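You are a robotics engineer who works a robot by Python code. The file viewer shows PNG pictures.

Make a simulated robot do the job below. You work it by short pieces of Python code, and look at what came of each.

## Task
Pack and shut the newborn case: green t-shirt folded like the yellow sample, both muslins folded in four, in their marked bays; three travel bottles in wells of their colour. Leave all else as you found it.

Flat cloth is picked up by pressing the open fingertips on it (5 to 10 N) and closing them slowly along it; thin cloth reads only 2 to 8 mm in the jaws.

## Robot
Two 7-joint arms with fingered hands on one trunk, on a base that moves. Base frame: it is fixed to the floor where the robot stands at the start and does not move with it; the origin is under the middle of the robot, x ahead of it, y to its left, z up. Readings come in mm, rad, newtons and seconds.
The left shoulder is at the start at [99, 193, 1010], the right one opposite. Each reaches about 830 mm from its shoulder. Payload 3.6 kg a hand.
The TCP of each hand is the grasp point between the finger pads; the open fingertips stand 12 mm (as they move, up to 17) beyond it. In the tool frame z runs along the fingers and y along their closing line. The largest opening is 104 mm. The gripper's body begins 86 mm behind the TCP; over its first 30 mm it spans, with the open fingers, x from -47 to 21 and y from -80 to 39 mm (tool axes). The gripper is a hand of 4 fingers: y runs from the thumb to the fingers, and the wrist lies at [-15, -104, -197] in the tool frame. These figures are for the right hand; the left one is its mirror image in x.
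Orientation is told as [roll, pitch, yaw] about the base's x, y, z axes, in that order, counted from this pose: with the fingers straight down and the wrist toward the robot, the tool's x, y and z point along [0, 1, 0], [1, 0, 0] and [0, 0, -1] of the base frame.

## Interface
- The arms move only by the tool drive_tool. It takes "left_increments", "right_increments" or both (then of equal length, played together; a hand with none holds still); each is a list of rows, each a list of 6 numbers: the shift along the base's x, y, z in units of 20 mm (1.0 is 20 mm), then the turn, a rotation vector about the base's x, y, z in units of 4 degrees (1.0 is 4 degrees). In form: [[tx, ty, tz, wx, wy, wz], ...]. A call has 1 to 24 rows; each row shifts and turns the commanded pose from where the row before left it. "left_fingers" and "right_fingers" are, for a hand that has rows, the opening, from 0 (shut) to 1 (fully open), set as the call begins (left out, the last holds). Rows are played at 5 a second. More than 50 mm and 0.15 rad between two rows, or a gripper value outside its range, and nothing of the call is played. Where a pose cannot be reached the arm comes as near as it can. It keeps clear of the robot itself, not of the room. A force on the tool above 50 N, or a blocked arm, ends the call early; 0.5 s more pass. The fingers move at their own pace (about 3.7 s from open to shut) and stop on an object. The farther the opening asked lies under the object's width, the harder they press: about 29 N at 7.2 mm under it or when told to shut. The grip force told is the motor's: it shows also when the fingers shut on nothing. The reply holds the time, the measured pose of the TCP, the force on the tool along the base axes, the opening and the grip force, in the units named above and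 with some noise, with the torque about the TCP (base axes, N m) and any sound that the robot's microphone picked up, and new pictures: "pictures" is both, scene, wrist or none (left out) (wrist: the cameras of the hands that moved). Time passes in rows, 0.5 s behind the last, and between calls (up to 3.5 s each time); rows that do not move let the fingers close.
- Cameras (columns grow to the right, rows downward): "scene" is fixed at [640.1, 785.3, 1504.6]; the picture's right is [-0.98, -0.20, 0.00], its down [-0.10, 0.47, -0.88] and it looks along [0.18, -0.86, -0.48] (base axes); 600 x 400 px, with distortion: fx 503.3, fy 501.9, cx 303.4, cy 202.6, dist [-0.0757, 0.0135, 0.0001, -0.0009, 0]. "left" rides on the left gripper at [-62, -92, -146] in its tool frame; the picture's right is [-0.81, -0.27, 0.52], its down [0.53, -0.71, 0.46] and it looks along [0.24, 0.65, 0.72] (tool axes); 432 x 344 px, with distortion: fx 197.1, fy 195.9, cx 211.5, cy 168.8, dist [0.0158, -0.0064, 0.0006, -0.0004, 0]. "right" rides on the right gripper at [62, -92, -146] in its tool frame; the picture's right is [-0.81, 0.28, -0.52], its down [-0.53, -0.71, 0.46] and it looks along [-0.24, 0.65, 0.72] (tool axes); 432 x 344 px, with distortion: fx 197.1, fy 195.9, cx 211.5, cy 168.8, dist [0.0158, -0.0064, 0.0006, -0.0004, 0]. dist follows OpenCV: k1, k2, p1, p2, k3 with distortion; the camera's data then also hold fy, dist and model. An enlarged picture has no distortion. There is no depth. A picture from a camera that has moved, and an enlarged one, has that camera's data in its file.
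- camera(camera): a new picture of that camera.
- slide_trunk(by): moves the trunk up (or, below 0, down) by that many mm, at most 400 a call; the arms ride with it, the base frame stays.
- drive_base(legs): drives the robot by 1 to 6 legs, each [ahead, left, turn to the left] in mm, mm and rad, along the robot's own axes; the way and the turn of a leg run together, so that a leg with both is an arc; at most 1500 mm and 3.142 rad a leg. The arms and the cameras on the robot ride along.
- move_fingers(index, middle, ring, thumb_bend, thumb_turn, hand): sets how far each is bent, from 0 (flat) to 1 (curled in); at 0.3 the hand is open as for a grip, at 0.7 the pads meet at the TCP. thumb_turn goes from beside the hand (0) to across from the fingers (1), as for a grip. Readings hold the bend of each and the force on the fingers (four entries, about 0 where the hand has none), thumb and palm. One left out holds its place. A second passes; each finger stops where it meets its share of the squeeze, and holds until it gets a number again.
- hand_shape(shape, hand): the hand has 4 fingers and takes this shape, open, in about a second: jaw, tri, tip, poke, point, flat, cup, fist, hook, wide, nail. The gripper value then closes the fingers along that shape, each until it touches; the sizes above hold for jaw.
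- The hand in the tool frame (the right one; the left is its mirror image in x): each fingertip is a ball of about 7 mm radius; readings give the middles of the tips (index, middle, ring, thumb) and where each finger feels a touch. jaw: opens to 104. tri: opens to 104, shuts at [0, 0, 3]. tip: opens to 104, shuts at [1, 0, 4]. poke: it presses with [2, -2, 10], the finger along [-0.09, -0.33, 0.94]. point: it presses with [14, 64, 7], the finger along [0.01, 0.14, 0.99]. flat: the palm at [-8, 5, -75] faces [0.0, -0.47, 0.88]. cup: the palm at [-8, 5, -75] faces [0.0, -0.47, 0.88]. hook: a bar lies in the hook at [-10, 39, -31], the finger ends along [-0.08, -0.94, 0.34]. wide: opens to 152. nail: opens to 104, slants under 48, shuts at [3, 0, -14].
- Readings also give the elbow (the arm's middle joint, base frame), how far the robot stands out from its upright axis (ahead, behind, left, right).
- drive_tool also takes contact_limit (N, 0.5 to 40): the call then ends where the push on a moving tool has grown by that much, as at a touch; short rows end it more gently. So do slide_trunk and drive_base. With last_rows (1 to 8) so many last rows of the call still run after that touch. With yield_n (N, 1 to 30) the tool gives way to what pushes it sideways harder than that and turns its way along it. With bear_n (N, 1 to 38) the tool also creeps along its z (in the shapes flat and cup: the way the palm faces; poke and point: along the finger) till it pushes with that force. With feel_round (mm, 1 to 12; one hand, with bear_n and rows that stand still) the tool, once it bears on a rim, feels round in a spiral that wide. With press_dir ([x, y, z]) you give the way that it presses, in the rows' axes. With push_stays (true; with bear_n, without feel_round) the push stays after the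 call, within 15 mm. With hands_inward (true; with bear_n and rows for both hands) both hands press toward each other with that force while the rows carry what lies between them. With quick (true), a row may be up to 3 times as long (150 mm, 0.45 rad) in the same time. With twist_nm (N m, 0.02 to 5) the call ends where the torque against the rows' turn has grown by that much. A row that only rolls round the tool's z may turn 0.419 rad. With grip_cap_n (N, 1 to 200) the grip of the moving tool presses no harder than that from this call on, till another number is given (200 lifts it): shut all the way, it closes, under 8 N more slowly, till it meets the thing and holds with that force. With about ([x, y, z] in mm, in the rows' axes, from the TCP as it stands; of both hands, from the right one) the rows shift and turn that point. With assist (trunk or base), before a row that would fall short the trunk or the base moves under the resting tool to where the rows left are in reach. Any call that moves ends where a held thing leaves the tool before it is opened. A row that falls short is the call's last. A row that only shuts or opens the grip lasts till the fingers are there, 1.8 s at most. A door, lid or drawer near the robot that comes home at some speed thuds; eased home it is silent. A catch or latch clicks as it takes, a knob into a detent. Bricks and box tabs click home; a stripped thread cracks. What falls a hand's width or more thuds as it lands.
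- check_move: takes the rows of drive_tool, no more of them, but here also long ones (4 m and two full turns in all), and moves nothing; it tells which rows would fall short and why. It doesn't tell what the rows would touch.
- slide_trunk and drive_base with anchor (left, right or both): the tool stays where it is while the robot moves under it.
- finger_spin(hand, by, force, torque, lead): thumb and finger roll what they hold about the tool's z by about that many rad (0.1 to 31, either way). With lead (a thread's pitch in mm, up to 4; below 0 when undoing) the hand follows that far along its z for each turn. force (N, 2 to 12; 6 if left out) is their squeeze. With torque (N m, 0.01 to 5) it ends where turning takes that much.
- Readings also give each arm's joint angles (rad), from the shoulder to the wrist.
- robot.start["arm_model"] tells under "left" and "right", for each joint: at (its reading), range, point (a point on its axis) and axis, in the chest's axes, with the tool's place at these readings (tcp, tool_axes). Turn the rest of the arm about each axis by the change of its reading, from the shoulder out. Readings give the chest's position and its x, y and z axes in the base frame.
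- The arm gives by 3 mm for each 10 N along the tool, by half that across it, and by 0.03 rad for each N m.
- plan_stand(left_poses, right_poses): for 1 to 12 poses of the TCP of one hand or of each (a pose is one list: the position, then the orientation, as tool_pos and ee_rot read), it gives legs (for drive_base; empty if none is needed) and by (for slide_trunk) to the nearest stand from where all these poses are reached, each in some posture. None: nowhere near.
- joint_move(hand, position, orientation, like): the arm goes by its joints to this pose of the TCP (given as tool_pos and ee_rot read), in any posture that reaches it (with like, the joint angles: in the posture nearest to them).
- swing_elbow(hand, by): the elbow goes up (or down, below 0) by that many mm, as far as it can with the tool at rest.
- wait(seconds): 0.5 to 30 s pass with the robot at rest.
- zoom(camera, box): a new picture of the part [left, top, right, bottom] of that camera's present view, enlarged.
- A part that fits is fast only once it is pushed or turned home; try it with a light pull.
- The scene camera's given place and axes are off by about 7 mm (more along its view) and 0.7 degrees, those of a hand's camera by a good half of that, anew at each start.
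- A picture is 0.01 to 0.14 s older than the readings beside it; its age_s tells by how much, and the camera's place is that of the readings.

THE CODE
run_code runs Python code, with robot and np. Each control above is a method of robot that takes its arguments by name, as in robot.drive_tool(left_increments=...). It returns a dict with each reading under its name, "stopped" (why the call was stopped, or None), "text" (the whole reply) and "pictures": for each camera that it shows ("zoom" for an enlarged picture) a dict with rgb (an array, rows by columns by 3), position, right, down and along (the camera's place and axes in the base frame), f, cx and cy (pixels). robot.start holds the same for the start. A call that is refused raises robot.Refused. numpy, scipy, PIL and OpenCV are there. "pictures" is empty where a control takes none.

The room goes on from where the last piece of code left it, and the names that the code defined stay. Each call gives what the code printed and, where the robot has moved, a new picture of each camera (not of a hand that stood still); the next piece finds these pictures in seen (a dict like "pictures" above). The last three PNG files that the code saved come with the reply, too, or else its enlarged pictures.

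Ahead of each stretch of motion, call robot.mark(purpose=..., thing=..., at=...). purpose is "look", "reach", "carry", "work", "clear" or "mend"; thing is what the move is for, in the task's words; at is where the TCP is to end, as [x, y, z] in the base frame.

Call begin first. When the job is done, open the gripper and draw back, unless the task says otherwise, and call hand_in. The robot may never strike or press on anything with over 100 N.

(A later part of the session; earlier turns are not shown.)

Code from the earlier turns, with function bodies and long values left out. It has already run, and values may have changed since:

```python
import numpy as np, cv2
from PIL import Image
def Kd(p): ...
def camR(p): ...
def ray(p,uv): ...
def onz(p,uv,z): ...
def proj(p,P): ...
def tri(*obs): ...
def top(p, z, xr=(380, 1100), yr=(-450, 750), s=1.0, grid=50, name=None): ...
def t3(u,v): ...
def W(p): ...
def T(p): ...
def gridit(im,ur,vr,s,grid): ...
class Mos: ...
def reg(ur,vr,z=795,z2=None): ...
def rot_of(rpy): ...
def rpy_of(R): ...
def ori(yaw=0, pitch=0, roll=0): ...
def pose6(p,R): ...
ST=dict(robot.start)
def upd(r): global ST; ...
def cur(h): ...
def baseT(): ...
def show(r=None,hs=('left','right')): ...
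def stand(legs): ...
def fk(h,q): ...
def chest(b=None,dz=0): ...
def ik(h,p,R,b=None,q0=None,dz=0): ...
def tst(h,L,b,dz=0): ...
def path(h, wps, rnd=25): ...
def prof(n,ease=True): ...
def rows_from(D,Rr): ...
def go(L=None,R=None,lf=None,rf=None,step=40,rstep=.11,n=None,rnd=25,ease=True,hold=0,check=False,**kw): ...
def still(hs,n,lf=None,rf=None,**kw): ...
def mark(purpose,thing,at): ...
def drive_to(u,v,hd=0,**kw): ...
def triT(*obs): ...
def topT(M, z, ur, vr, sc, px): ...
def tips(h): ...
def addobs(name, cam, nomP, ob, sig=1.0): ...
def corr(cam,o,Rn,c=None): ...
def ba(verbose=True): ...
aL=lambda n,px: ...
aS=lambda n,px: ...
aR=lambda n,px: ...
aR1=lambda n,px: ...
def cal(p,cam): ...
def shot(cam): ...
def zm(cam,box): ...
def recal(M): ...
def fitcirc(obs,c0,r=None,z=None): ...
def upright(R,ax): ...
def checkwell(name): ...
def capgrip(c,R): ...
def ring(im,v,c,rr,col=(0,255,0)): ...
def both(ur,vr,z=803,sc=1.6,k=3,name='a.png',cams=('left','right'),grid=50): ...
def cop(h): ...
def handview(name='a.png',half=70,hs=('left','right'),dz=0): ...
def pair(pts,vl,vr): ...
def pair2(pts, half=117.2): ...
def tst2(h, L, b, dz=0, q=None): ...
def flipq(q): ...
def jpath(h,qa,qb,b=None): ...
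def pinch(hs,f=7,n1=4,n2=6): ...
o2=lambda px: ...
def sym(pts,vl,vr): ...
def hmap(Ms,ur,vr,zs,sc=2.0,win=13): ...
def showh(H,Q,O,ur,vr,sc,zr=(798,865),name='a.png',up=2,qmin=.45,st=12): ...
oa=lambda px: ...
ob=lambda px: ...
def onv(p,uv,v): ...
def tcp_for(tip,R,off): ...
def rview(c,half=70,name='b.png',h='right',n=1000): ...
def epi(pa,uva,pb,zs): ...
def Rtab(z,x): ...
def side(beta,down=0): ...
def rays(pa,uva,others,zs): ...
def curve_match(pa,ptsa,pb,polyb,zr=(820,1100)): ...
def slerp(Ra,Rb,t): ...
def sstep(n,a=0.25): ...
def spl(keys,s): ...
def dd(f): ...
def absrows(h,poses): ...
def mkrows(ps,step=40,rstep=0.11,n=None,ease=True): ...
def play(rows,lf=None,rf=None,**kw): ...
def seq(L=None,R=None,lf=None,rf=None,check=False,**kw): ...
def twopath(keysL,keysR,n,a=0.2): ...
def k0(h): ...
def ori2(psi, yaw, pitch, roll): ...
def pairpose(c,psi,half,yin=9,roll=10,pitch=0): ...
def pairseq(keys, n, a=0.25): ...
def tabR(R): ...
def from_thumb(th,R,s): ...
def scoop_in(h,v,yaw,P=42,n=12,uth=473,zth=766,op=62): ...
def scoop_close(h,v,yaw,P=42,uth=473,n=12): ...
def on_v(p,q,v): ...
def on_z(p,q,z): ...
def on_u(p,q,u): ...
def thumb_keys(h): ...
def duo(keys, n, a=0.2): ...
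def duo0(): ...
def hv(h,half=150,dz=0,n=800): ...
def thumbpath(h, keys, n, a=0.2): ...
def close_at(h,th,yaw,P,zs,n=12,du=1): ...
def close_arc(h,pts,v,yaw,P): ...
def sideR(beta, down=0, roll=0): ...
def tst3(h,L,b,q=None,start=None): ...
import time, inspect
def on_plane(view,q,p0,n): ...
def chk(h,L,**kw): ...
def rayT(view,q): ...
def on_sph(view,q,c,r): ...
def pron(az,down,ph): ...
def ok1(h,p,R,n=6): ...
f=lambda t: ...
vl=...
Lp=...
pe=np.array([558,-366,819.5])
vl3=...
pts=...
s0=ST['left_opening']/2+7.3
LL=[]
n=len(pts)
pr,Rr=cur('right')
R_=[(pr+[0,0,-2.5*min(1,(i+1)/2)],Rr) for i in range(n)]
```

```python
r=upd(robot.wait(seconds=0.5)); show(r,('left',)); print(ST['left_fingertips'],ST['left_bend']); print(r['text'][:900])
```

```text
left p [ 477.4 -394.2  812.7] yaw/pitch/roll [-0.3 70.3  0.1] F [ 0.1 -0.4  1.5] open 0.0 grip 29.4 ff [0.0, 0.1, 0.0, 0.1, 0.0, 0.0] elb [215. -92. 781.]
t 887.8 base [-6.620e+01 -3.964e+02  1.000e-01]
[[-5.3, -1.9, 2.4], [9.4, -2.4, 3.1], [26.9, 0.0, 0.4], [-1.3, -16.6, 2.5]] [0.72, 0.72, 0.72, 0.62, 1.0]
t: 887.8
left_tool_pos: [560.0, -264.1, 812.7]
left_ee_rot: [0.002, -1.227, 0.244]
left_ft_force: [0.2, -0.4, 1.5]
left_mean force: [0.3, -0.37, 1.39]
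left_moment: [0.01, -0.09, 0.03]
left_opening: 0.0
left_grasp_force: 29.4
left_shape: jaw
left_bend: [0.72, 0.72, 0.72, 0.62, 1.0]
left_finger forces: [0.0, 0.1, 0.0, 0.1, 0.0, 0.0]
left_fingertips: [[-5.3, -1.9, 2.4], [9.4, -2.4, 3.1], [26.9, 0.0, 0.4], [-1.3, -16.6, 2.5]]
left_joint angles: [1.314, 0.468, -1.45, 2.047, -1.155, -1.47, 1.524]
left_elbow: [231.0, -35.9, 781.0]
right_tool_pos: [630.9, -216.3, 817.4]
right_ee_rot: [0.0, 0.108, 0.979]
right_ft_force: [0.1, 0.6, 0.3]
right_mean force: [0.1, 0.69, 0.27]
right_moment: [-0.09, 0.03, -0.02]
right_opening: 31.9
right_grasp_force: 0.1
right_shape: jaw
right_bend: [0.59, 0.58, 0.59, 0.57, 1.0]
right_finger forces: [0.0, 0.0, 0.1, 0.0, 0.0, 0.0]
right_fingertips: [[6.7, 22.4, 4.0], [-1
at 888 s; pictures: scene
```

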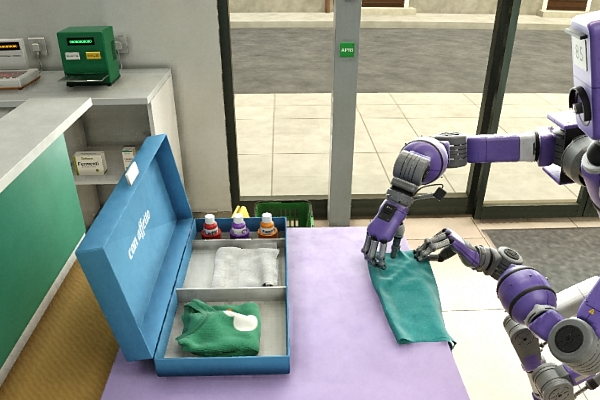

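```python
pl,Rl=cur('left'); pr,Rr=cur('right'); s=sstep(24,0.15)
Rm=side(-45,33); R1=side(-24,35); Rs=sideR(55,18)
K=spl([[0,*pl,0],[.1,*(pl+[0,0,5]),0],[.22,482,-392,858,0.04],[.45,492,-358,970,.42],[.7,520,-335,1105,1],[.86,550,-328,1175,1.6],[1,577,-323,1190,2]],s)
L_=[(k[:3],slerp(Rl,Rm,float(np.clip(k[3],0,1))) if k[3]<=1 else slerp(Rm,R1,float(min(1,k[3]-1)))) for k in K]
K=spl([[0,*pr,0],[.08,*(pr+[2,-3,22]),0],[.22,575,-420,885,.15],[.45,560,-530,985,.55],[.75,535,-540,1075,.95],[1,535,-480,1108,1]],s)
R_=[(k[:3],slerp(Rr,Rs,float(np.clip(k[3],0,1)))) for k in K]
if seq(L_,R_,check=True):
    mark('carry','teal muslin',[577,-323,1190])
    r=seq(L_,R_,rf=50); r=upd(robot.wait(seconds=1.5))
    MS=Mos('scene',pts=reg((480,680),(-440,-220),820,1220),k=3); vs=MS.view([577,-340,1030],280,900)
    MR=Mos('right',pts=reg((520,660),(-440,-280),980,1160),k=3); vr=MR.view([585,-380,1080],130,900)
    Image.fromarray(np.hstack([vs['rgb'],vr['rgb']])).save('a.png')
```

```text
left 24 max step 27.8 max rot 0.18
right 24 max step 36.4 max rot 0.165
every row is in reach
Traceback (most recent call last):
  File "code353", line 9, in <module>
    r=seq(L_,R_,rf=50); r=upd(robot.wait(seconds=1.5))
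  File "code128", line 39, in seq
    r=play(rows,lf,rf,**kw); show(r,tuple(rows)); return r
  File "code128", line 28, in play
    r=robot.drive_tool(**a,**kw); upd(r)
Refused: row 8 steps farther than a row can; nothing moved
at 888 s; pictures: scene
```

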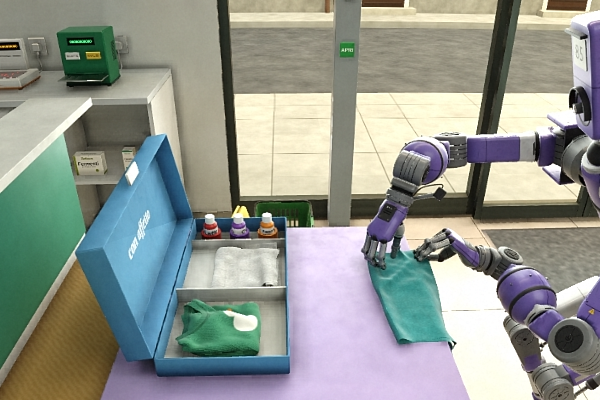

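```python
s=sstep(24,0.12); Rm=side(-38,33)
K=spl([[0,*pl,0],[.1,*(pl+[0,0,5]),0.01],[.22,482,-392,858,0.12],[.45,492,-358,970,.47],[.7,520,-335,1105,.85],[.86,550,-328,1175,1.3],[1,577,-323,1190,2]],s)
L_=[(k[:3],slerp(Rl,Rm,float(np.clip(k[3],0,1))) if k[3]<=1 else slerp(Rm,R1,float(min(1,k[3]-1)))) for k in K]
K=spl([[0,*pr,0],[.08,*(pr+[2,-3,22]),0.02],[.22,575,-420,885,.18],[.45,560,-530,985,.48],[.75,535,-540,1075,.85],[1,535,-480,1108,1]],s)
R_=[(k[:3],slerp(Rr,Rs,float(np.clip(k[3],0,1)))) for k in K]
if seq(L_,R_,check=True):
    mark('carry','teal muslin',[577,-323,1190])
    r=seq(L_,R_,rf=50); r=upd(robot.wait(seconds=1.5))
    MS=Mos('scene',pts=reg((480,680),(-440,-220),820,1220),k=3); vs=MS.view([577,-340,1030],280,900)
    MR=Mos('right',pts=reg((520,660),(-440,-280),980,1160),k=3); vr=MR.view([585,-380,1080],130,900)
    Image.fromarray(np.hstack([vs['rgb'],vr['rgb']])).save('a.png')
```

```text
left 24 max step 27.0 max rot 0.137
right 24 max step 35.3 max rot 0.116
every row is in reach
left p [ 576.7 -323.  1189.6] yaw/pitch/roll [ 66.   -0.2 -55.1] F [-0.2 -0.1 -0.7] open 0.0 grip 29.4 ff [0.1, 0.0, 0.0, 0.1, 0.0, 0.0] elb [ 315. -126. 1118.]
right p [ 535.7 -480.1 1107.8] yaw/pitch/roll [-34.9   0.4  71.8] F [3.2 1.7 0.9] open 49.8 grip 0.1 ff [0.0, 0.1, 0.0, 0.0, 0.0, 0.0] elb [ 267. -801.  985.]
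t 893.8 base [-6.620e+01 -3.964e+02  1.000e-01]
  > left joints allow a turn about the tool's z of: [1.92, -1.047]
  > right joints allow a turn about the tool's z of: [1.222, -6.283]
at 897 s; pictures: scene, right, left, a.png
```

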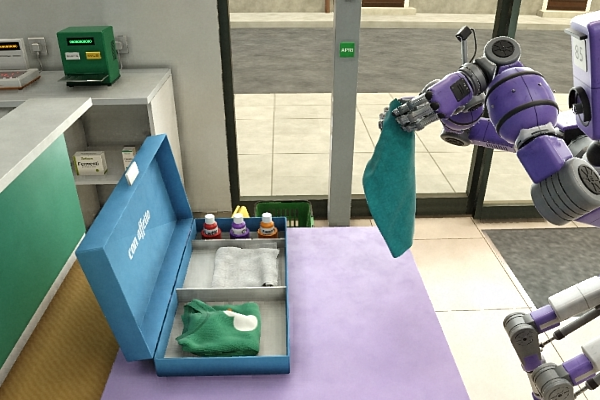

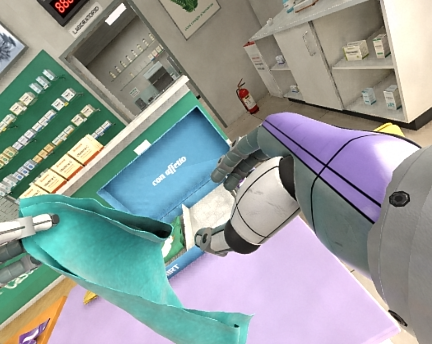

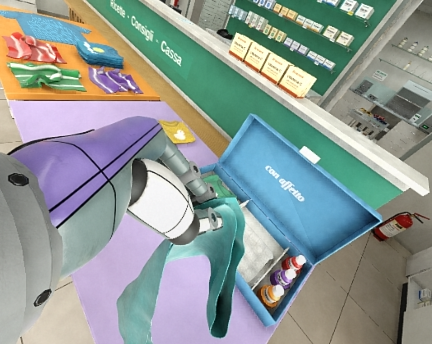

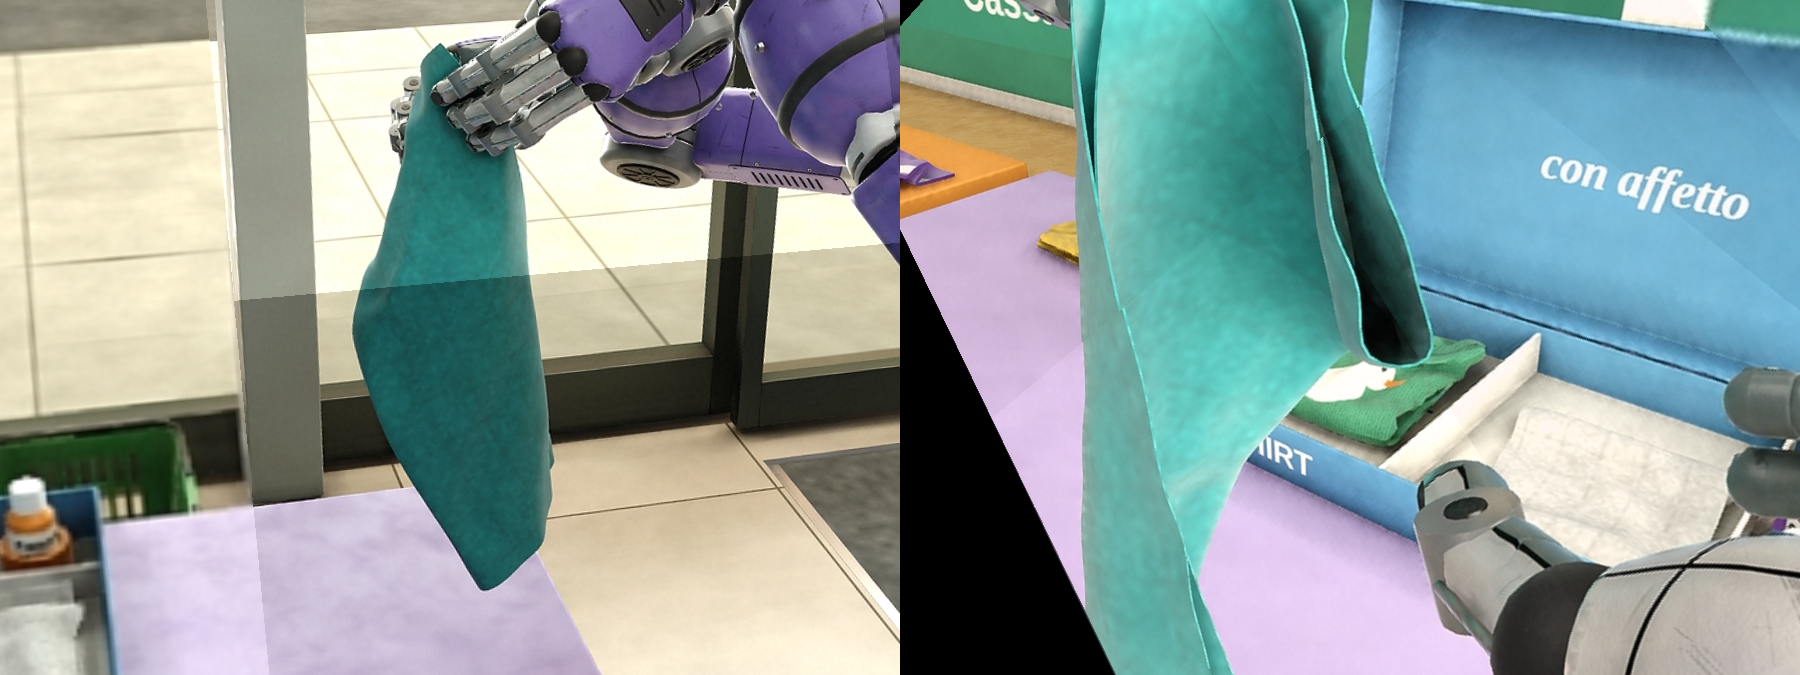

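```python
r=upd(robot.wait(seconds=4))
MR=Mos('right',pts=reg((550,650),(-430,-330),1030,1160),k=4); vr=MR.view([592,-390,1095],75,900)
ML=Mos('left',pts=reg((550,650),(-430,-330),1030,1190),k=4); vl=ML.view([592,-380,1110],75,900)
Image.fromarray(np.hstack([vl['rgb'],vr['rgb']])).save('a.png')
MR=Mos('right',pts=reg((500,620),(-400,-260),850,980),k=5); vr2=MR.view([560,-330,900],100,900)
MS=Mos('scene',pts=reg((500,640),(-400,-250),840,980),k=5); vs=MS.view([560,-330,900],100,900)
Image.fromarray(np.hstack([vs['rgb'],vr2['rgb']])).save('b.png')
```

```text
at 901 s; pictures: scene, a.png, b.png
```

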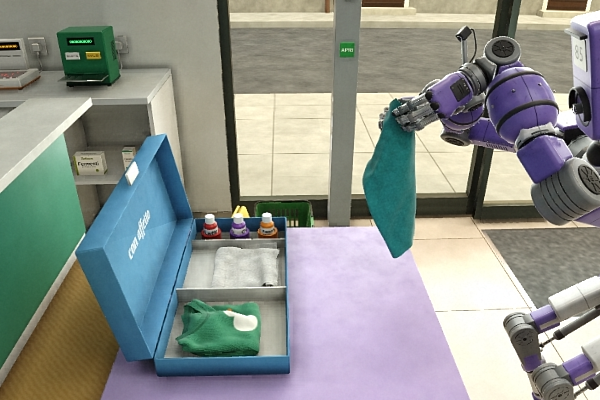

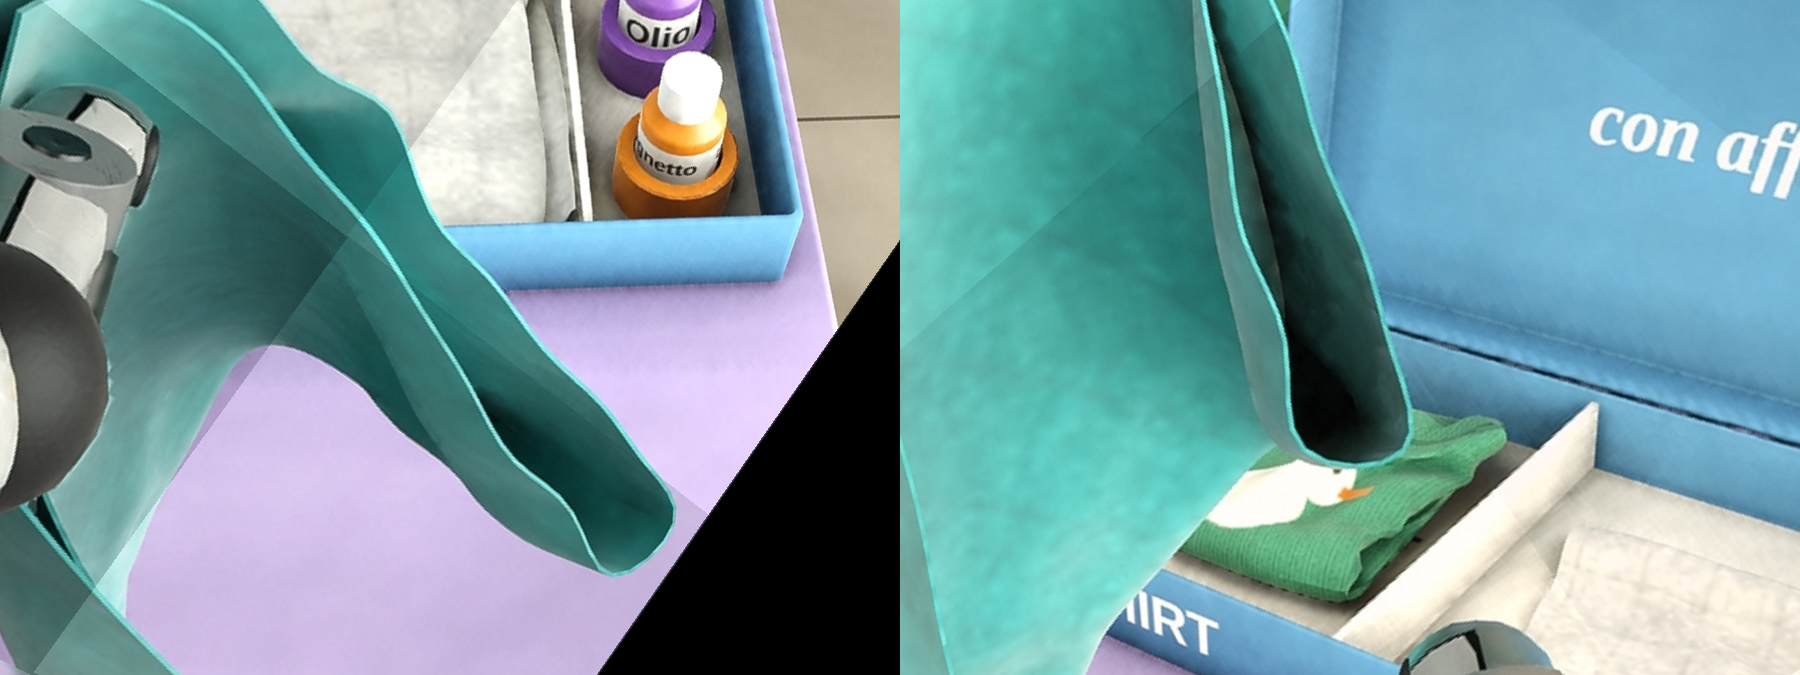

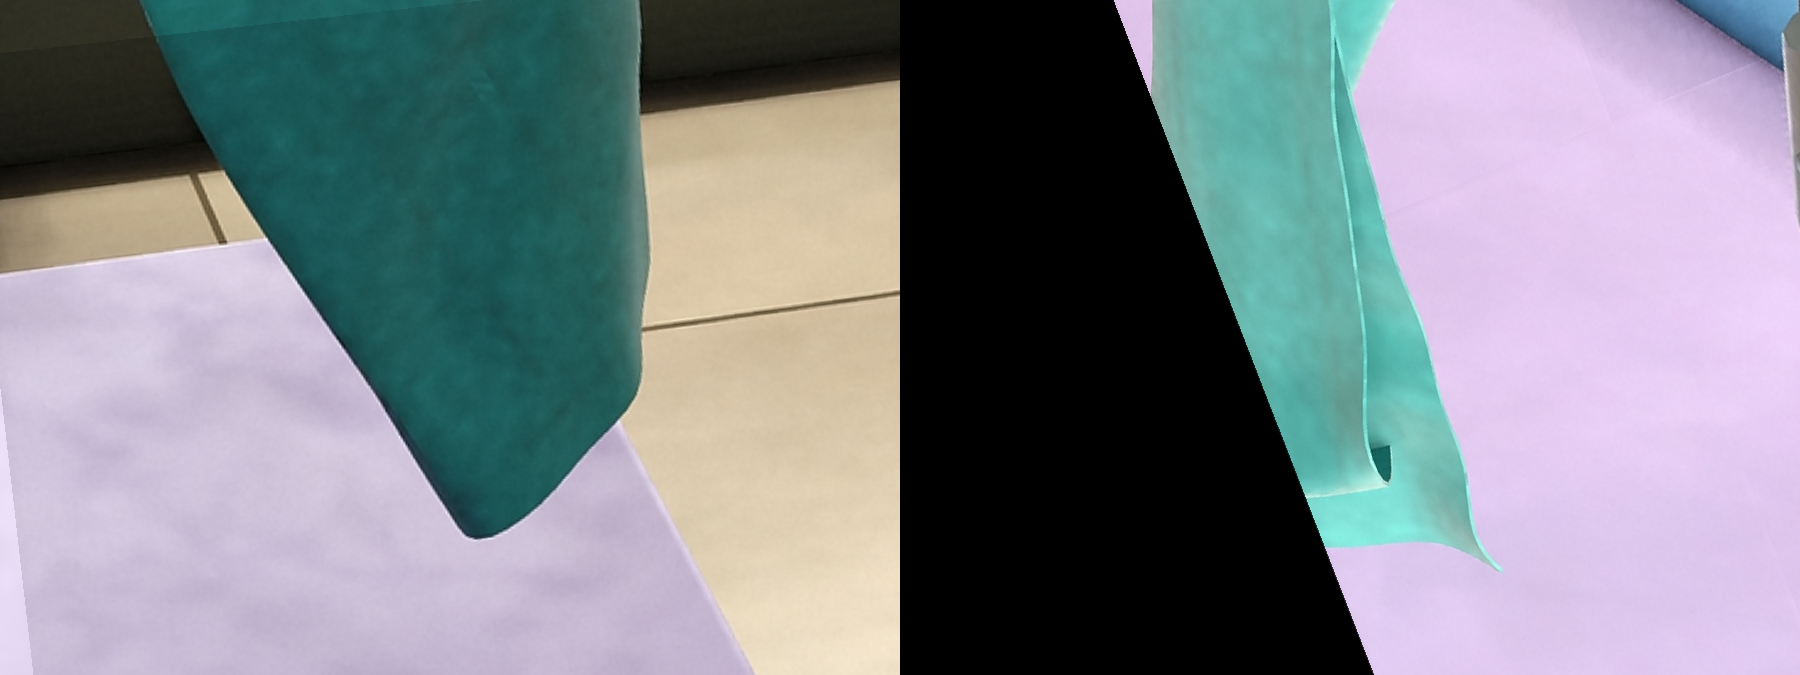

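```python
print(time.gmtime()[3:6])
pl,Rl=cur('left'); print(pl.round(),cur('right')[0].round())
print('inner kink',triT((vl,(575,515)),(vr,(380,310))),triT((vl,(600,570)),(vr,(393,440))))
print('outer kink',triT((vl,(675,512)),(vr,(511,415))))
print('bottom',triT((vl,(645,562)),(vr,(452,467))))
inner=[(150,10),(215,50),(280,130),(370,235),(440,340),(515,460),(570,510),(590,560),(615,575),(650,557),(675,515)]
outer=[(675,515),(640,455),(590,390),(510,300),(440,225),(405,140),(375,95),(320,70),(265,5)]
print('inner'); curve_match(vr,[(318,60),(337,200),(380,305),(390,420),(430,463),(480,462),(510,430)],vl,inner,(1050,1200))
print('outer'); curve_match(vr,[(510,400),(485,310),(450,225),(415,130),(385,45)],vl,outer,(1050,1200))
print('fold line'); curve_match(vr,[(365,447),(320,505),(270,555),(210,625)],vl,[(600,568),(520,535),(470,490),(440,450),(400,420),(350,375),(280,345)],(1000,1110))
```

```text
(8, 49, 16)
[ 577. -323. 1189.] [ 535. -480. 1108.]
inner kink (array([ 558.1, -398.6, 1114.9]), [1.5, 1.5]) (array([ 555.6, -403.2, 1096.6]), [0.6, 0.6])
outer kink (array([ 564.6, -416.7, 1100.2]), [1.7, 1.7])
bottom (array([ 558.3, -411.4, 1093.3]), [0.9, 0.9])
inner
(318, 60) [ 580.2 -373.5 1142.7] 0.8
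(337, 200) [ 542.  -405.7 1139.1] 1.1
(380, 305) [ 576.8 -386.8 1106.1] 1.6
(390, 420) [ 552.5 -405.8 1102.5] 0.3
(430, 463) [ 556.9 -409.6 1094.5] 0.5
(480, 462) [ 611.4 -384.  1059.4] 0.2
(510, 430) [ 639.2 -373.9 1050. ] 4.0
outer
(510, 400) [ 576.4 -411.1 1096.5] 0.9
(485, 310) [ 581.7 -403.2 1107.5] 0.7
(450, 225) [ 580.5 -397.6 1120.8] 0.4
(415, 130) [ 583.6 -389.1 1133.4] 0.8
(385, 45) [ 588.3 -380.4 1144.2] 0.8
fold line
(365, 447) [ 565.1 -391.8 1087.5] 0.2
(320, 505) [ 562.  -384.9 1076.2] 57.8
(270, 555) [ 556.  -379.1 1068. ] 117.2
(210, 625) [ 548.3 -372.  1056.1] 190.8
at 901 s; pictures: none, as the robot has not moved
```

```python
pr,Rr=cur('right'); done=False
for zg,xg in (([.62,.57,-.53],[.3,.48,.82]),([.55,.66,-.5],[.22,.48,.85]),([.5,.72,-.45],[.2,.42,.88])):
    Rg=Rtab(zg,xg); A=tabR(Rg); pg=np.array([574,-393,1097.]); print(A.round(2))
    K=spl([[0,*pr,0],[.55,*(pg-42*A[:,2]),1],[1,*pg,1]],sstep(11,.25)); R_=[(k[:3],slerp(Rr,Rg,float(np.clip(k[3],0,1)))) for k in K]
    if seq(R=R_,check=True):
        mark('reach','teal muslin, folded corner',pg)
        r=seq(R=R_,rf=42); print(tips('right').round())
        MR=Mos('right',pts=reg((540,620),(-430,-350),1060,1140),k=4); vr=MR.view(pg,55,900)
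        ML=Mos('left',pts=reg((540,620),(-430,-350),1060,1140),k=4); vl=ML.view(pg,55,900)
        Image.fromarray(np.hstack([vl['rgb'],vr['rgb']])).save('a.png'); break
```

```text
[[ 0.29  0.73  0.62]
 [ 0.47 -0.67  0.57]
 [ 0.84  0.13 -0.53]]
right 11 max step 14.3 max rot 0.083
every row is in reach
right p [ 574.  -393.8 1096.7] yaw/pitch/roll [-42.7   7.   57.4] F [3.  1.2 1.4] open 41.4 grip 0.0 ff [0.0, 0.1, 0.1, 0.1, 0.0, 0.0] elb [ 330. -694. 1037.]
t 903.1 base [-6.620e+01 -3.964e+02  1.000e-01]
  > right joints allow a turn about the tool's z of: [1.222, -6.283]
[[ 599. -408. 1103.]
 [ 594. -415. 1089.]
 [ 587. -426. 1078.]
 [ 555. -372. 1092.]]
at 903 s; pictures: scene, right, a.png
```

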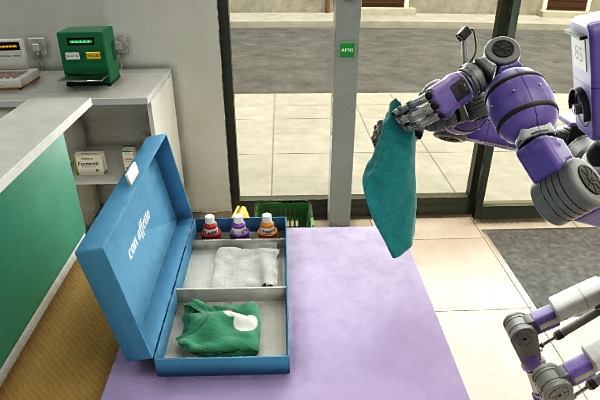

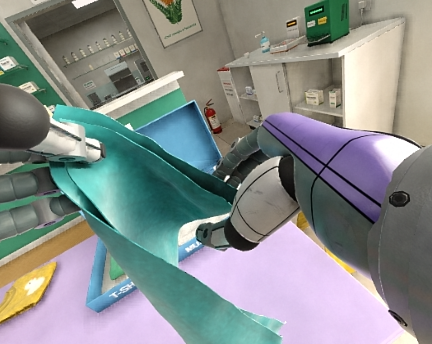

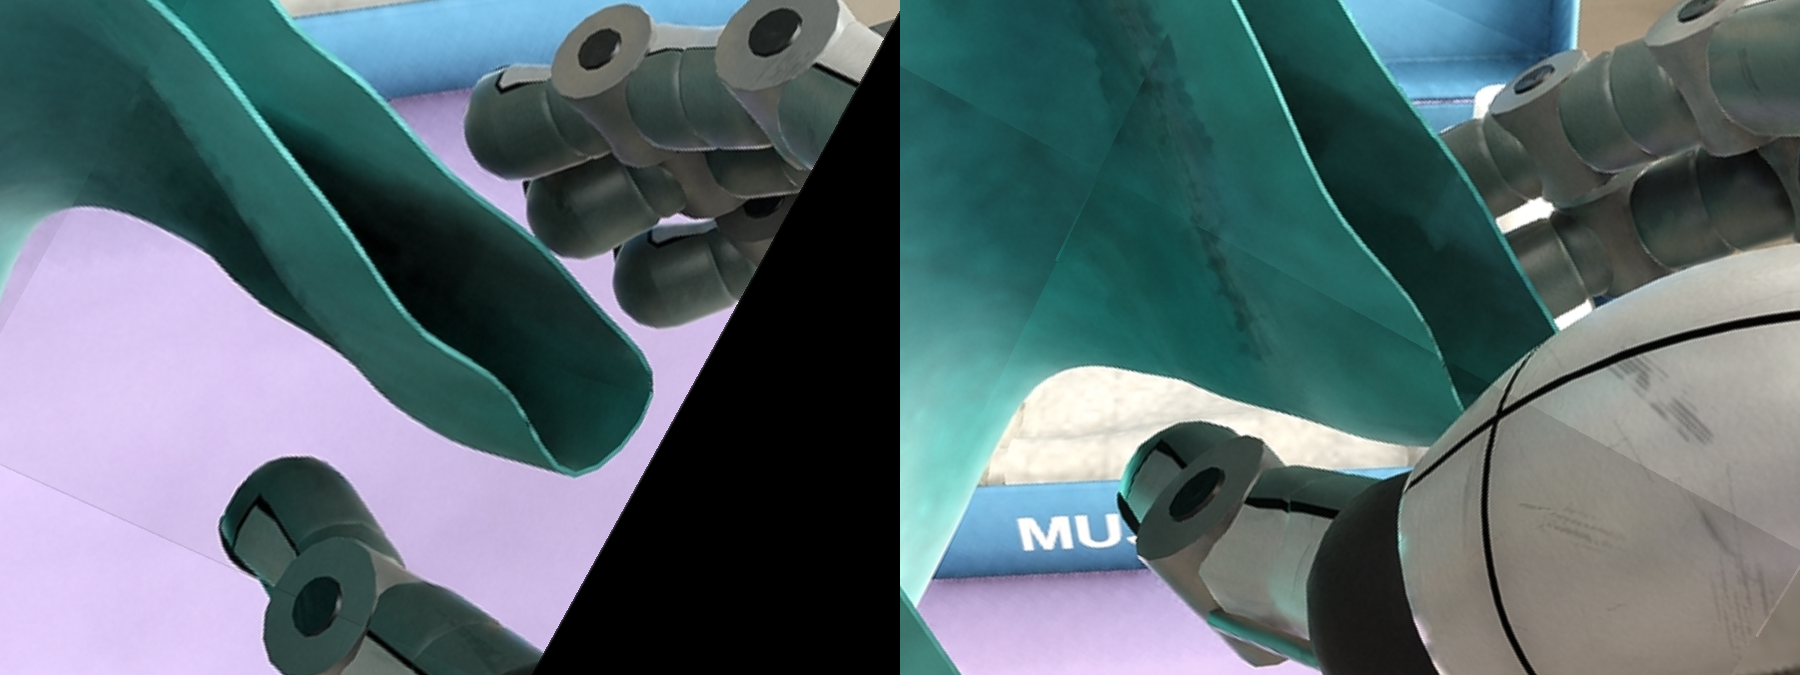

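```python
pr,Rr=cur('right'); A=tabR(Rr)
R_=[(pr+(2*A[:,0]+1.5*A[:,1])*min(1,(i+1)/4),Rr) for i in range(12)]
r=seq(R=R_,rf=0); print(ST['right_fingertips'])
pg=cur('right')[0]
MR=Mos('right',pts=reg((540,620),(-430,-350),1060,1140),k=4); vr=MR.view(pg,55,900)
ML=Mos('left',pts=reg((540,620),(-430,-350),1060,1140),k=4); vl=ML.view(pg,55,900)
Image.fromarray(np.hstack([vl['rgb'],vr['rgb']])).save('a.png')
print(np.linalg.norm(cur('left')[0]-pg))
```

```text
right p [ 575.6 -393.6 1098.9] yaw/pitch/roll [-42.7   7.   57.4] F [2.9 1.1 1.6] open 0.0 grip 28.8 ff [0.0, 0.0, 0.1, 0.0, 0.0, 0.0] elb [ 330. -693. 1038.]
t 907.9 base [-6.620e+01 -3.964e+02  1.000e-01]
  > right joints allow a turn about the tool's z of: [1.222, -6.283]
[[5.6, 4.7, 4.5], [-10.5, 0.9, 5.2], [-27.8, -0.9, 0.4], [0.4, -5.7, 4.3]]
114.93350251340989
at 908 s; pictures: scene, right, a.png
```

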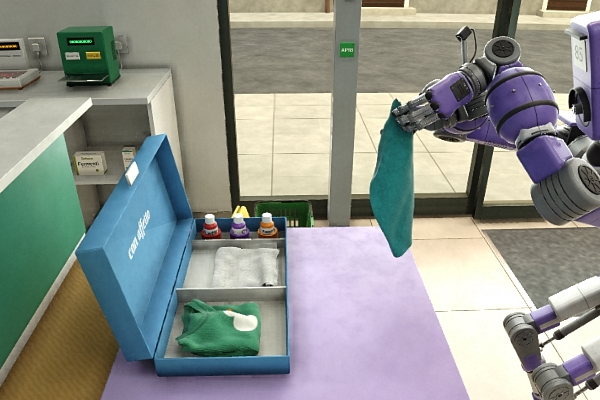

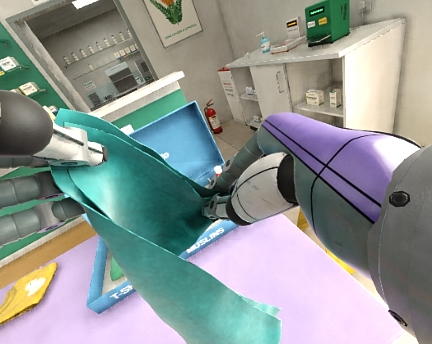

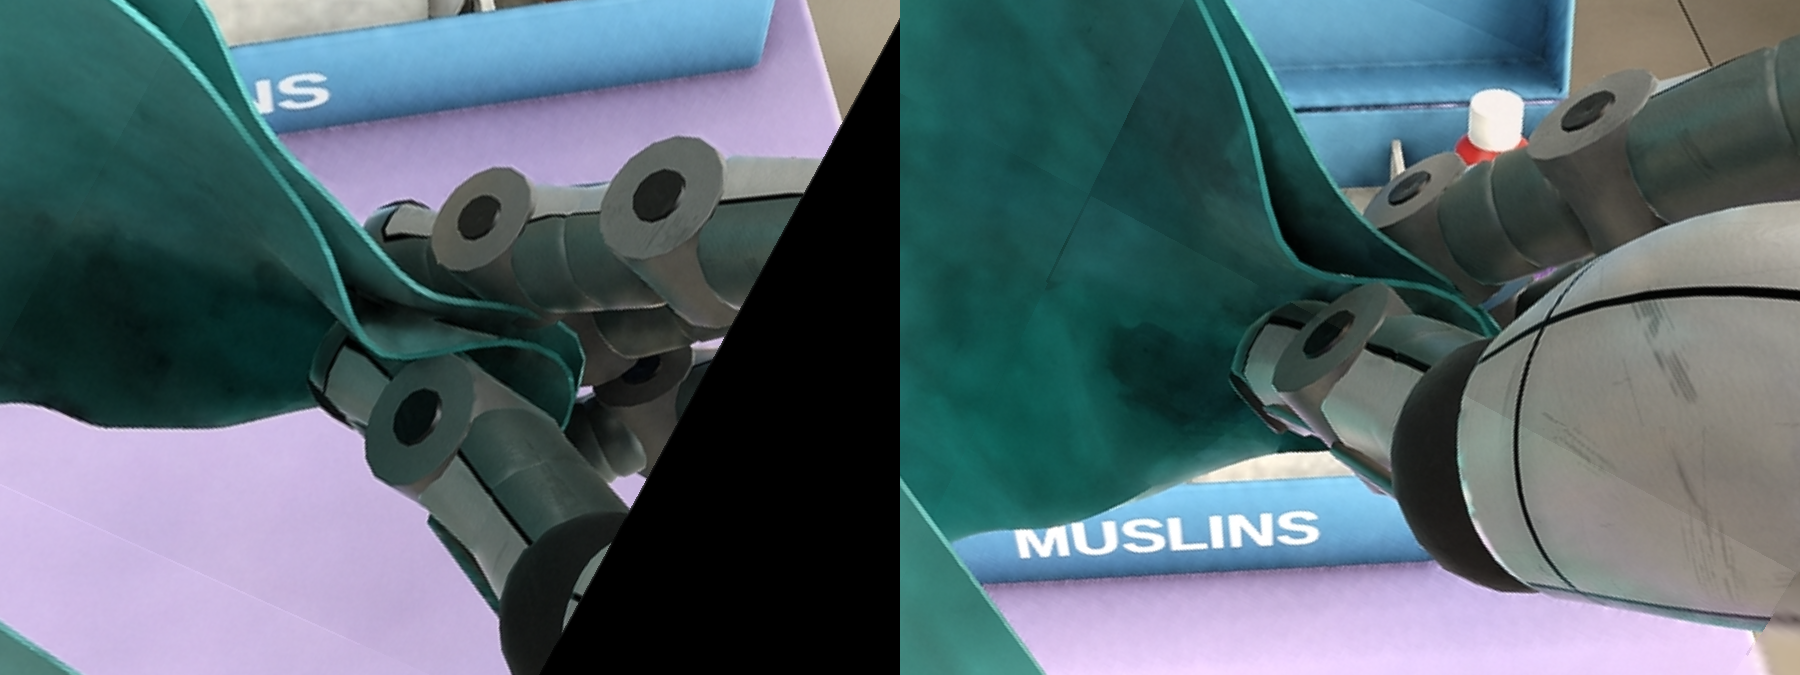

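```python
pl,Rl=cur('left'); pr,Rr=cur('right'); s=sstep(16,0.2); RRh=ori(10,10); RLh=side(-65,45)
c0=(pl+pr)/2; d0=pl-pr; D0=np.linalg.norm(d0); d1=np.array([0.04,1.,0]); d1/=np.linalg.norm(d1)
L_=[];R_=[]
for t in s:
    a=np.arccos(d0@d1/D0); d=(np.sin((1-t)*a)*d0/D0+np.sin(t*a)*d1)/np.sin(a)
    D=D0+(116-D0)*t-3*np.sin(np.pi*t)
    c=c0+(np.array([485,-438,1174])-c0)*t+np.array([0,0,20*np.sin(np.pi*t)])
    L_.append((c+d*D/2,slerp(Rl,RLh,t))); R_.append((c-d*D/2,slerp(Rr,RRh,t)))
ok=seq(L_,R_,check=True)
if ok:
    mark('carry','teal muslin',[765,-343,1174])
    r=seq(L_,R_); r=upd(robot.wait(seconds=1.5))
    MS=Mos('scene',pts=reg((420,560),(-540,-340),850,1200),k=4); vs=MS.view([485,-438,1020],230,900)
    MR=Mos('right',pts=reg((430,540),(-540,-340),850,1000),k=4); vr=MR.view([485,-438,930],140,900)
    Image.fromarray(np.hstack([vs['rgb'],vr['rgb']])).save('a.png'); handview('b.png',half=90,dz=-20)
```

```text
left 16 max step 10.1 max rot 0.055
right 16 max step 14.4 max rot 0.093
every row is in reach
left p [ 487.  -380.7 1174. ] yaw/pitch/roll [ 24.8   0.1 -44.8] F [-0.  -1.2 -0.2] open 0.0 grip 28.6 ff [0.1, 0.0, 0.1, 0.1, 0.0, 0.0] elb [ 304.  -82. 1103.]
right p [ 482.8 -495.4 1174.3] yaw/pitch/roll [10.1 10.1  0.2] F [1.4 1.8 0.8] open 0.0 grip 29.3 ff [0.0, 0.0, 0.0, 0.1, 0.0, 0.0] elb [ 283. -726. 1143.]
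t 911.7 base [-6.620e+01 -3.964e+02  1.000e-01]
  > left joints allow a turn about the tool's z of: [3.142, -1.571]
  > right joints allow a turn about the tool's z of: [0.698, -1.745]
at 914 s; pictures: scene, right, left, a.png, b.png
```

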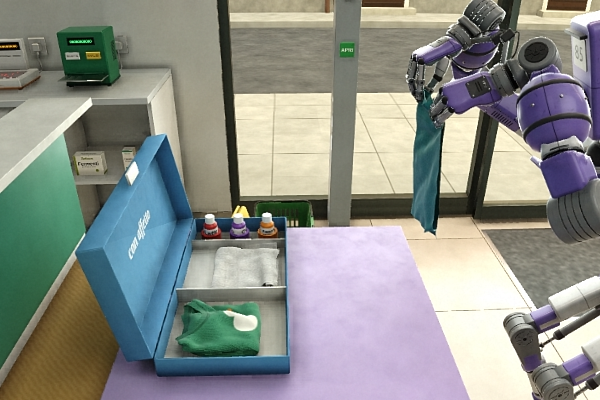

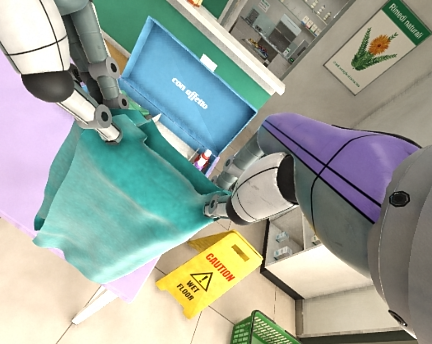

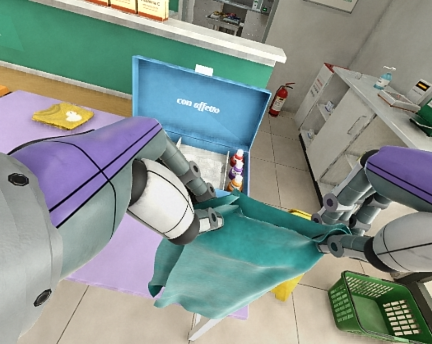

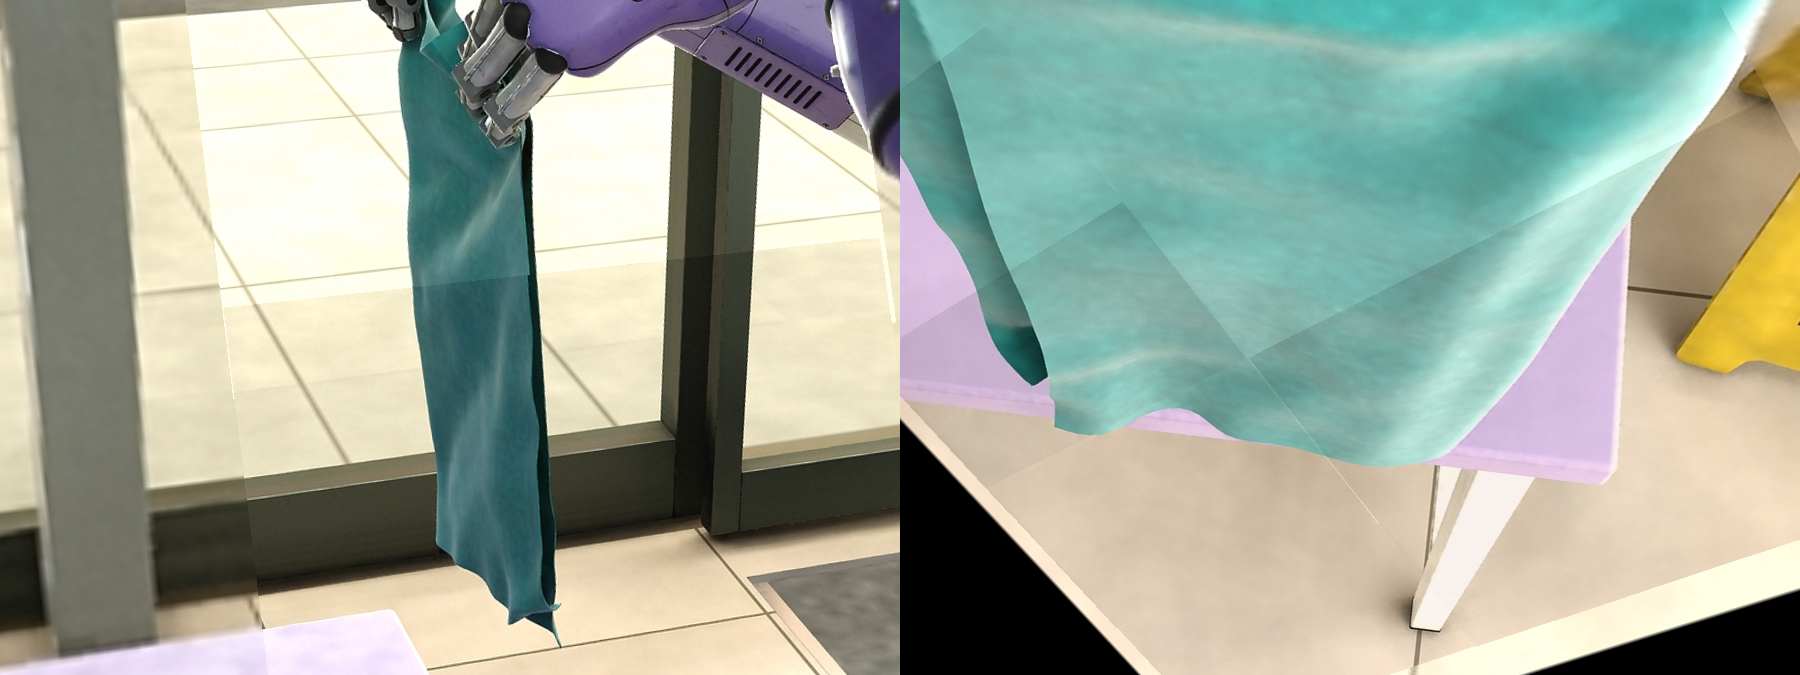

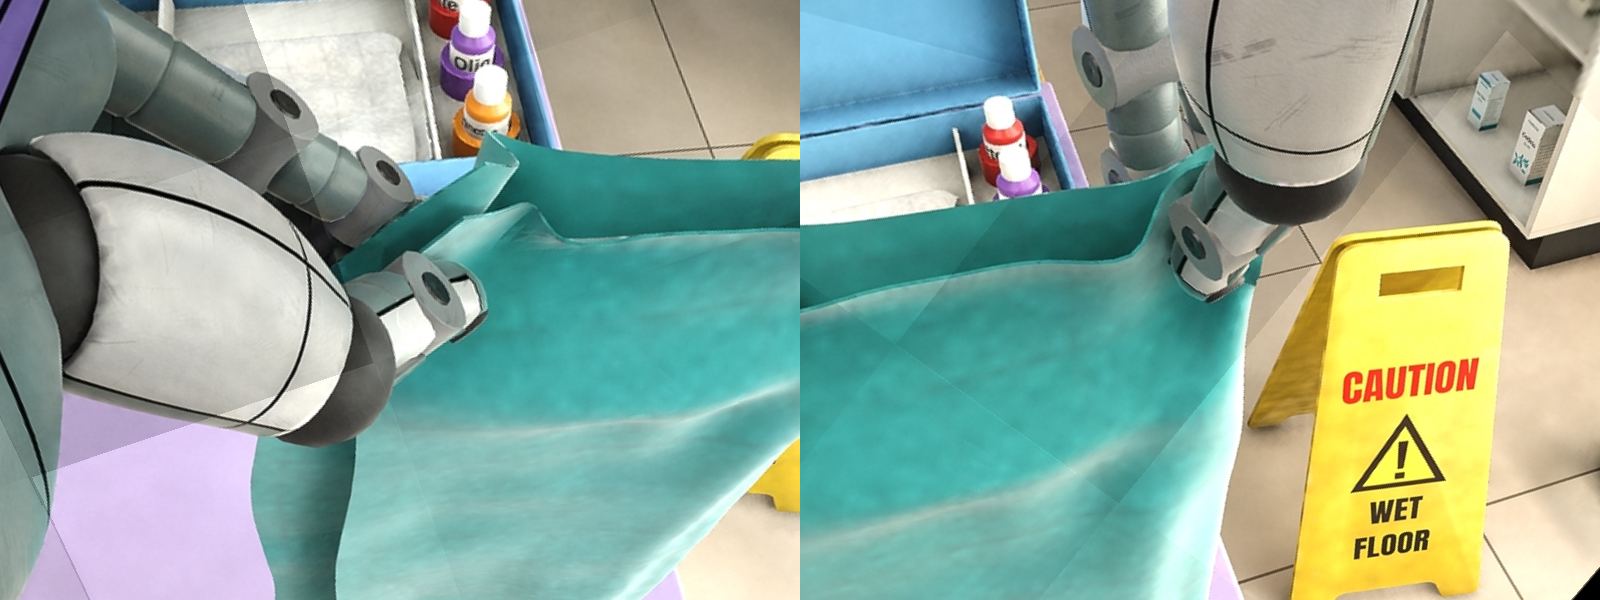

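```python
MS=Mos('scene',pts=reg((450,520),(-520,-340),860,920),k=6); vs=MS.view([485,-410,885],55,900)
ML=Mos('left',pts=reg((450,520),(-520,-340),860,920),k=6); vl=ML.view([485,-410,885],90,900)
MR=Mos('right',pts=reg((450,520),(-520,-340),860,920),k=6); vr=MR.view([485,-420,885],100,900)
Image.fromarray(vs['rgb']).save('a.png'); Image.fromarray(np.hstack([vl['rgb'],vr['rgb']])).save('b.png')
```

```text
at 914 s; pictures: a.png, b.png
```

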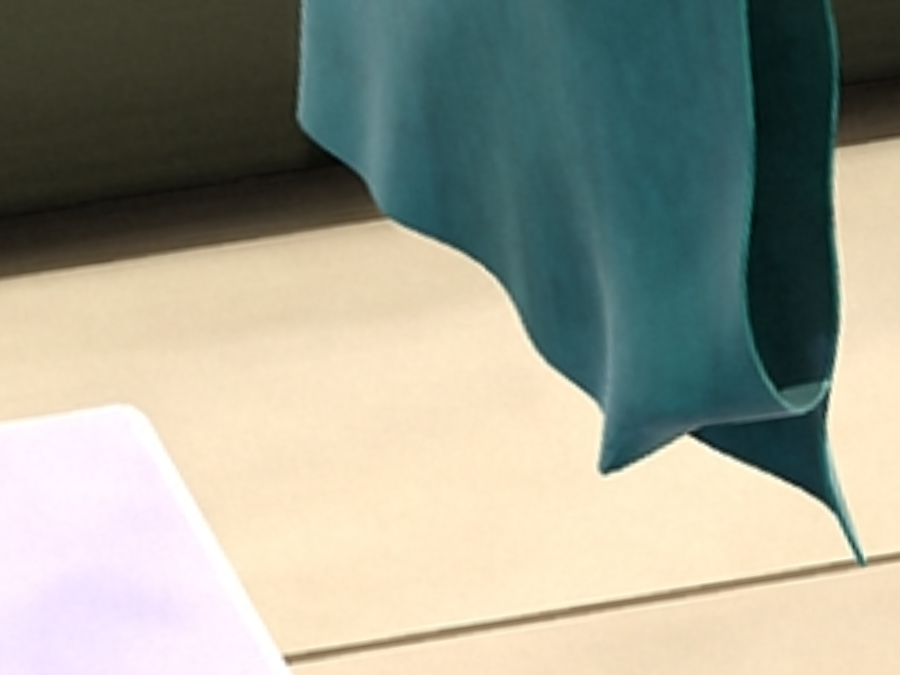

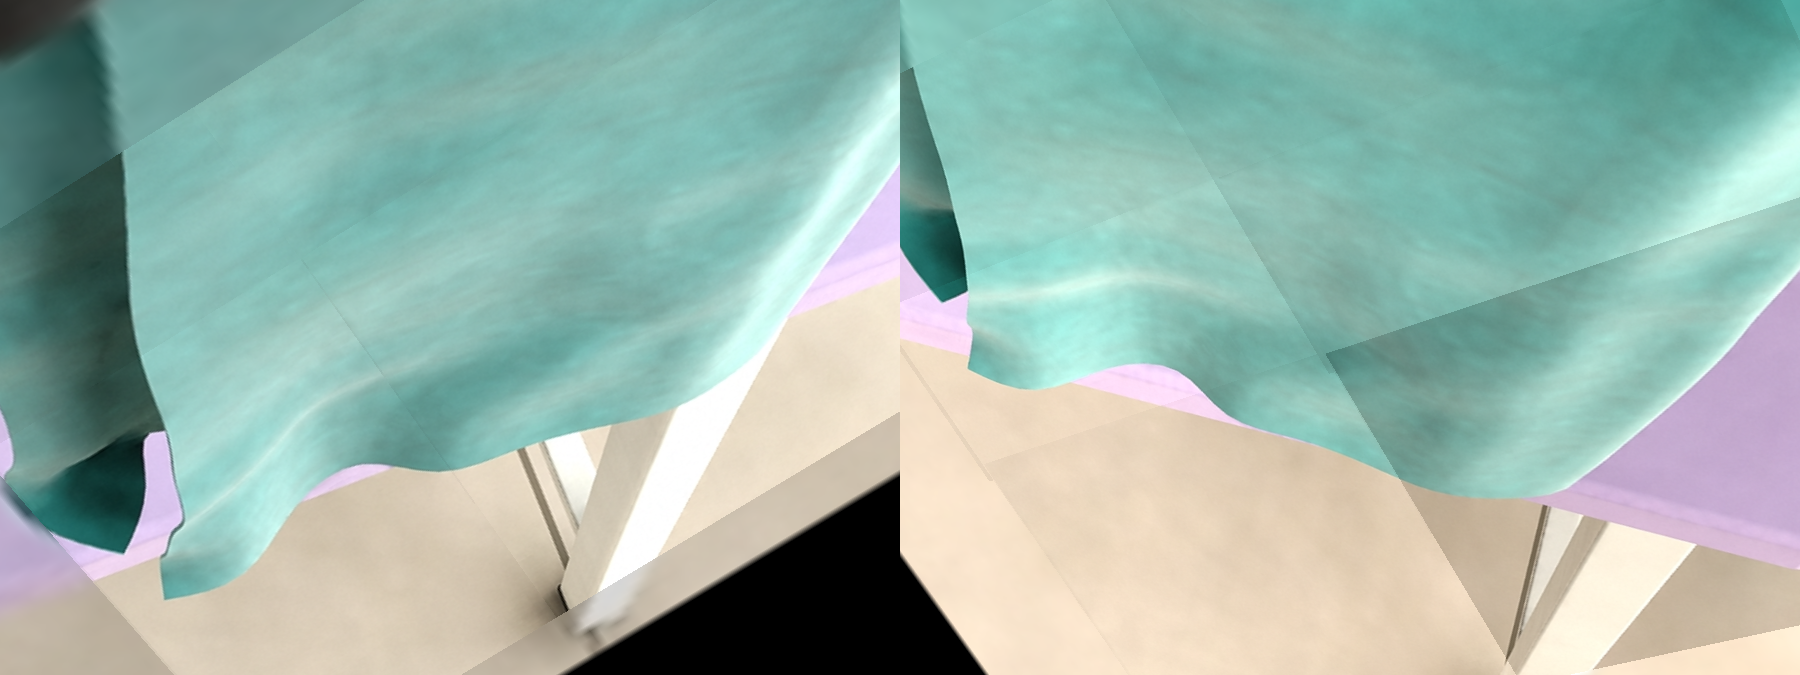

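```python
print('near corner',triT((vs,(863,566)),(vl,(165,599)),(vr,(68,368))))
print('far tip',triT((vs,(828,383)),(vl,(124,553)),(vr,(43,302))))
print('fold bottom',triT((vs,(298,120)),(vr,(665,488))))
pl,_=cur('left'); pr,_=cur('right'); c=(pl+pr)/2; b=baseT(); print(c,b)
tb=(b[0]+765-c[0],b[1]-343-c[1],0); print(tb)
mark('carry','teal muslin',[765,-343,1174])
r=drive_to(*tb)
Ms=both((780,1040),(-470,-230),z=812,sc=3,k=3,name='a.png')
```

```text
near corner (array([ 456.2, -340.2,  887.2]), [0.4, 0.8, 0.5])
far tip (array([ 461.9, -338. ,  914.3]), [0.4, 0.9, 0.6])
fold bottom (array([ 474.6, -478. ,  875.1]), [8.9, 8.9])
[ 485.1458982  -438.00172084 1174.15      ] [-6.61703729e+01 -3.96439367e+02  8.12406578e-02]
(np.float64(213.68372892884855), np.float64(-301.4376462143853), 0)
left p [ 767.9 -282.9 1173.9] yaw/pitch/roll [ 24.8  -0.  -44.8] F [ 0.  -1.5 -0.1] open 0.0 grip 28.7 ff [0.0, 0.0, 0.1, 0.0, 0.0, 0.1] elb [ 584.   15. 1102.]
right p [ 763.6 -398.2 1174.2] yaw/pitch/roll [10.1 10.1  0.3] F [1.1 2.1 0.8] open 0.0 grip 28.5 ff [0.0, 0.0, 0.1, 0.0, 0.0, 0.0] elb [ 564. -630. 1143.]
t 916.4 base [ 215.6 -304.     0. ]
at 918 s; pictures: scene, right, left, a.png
```

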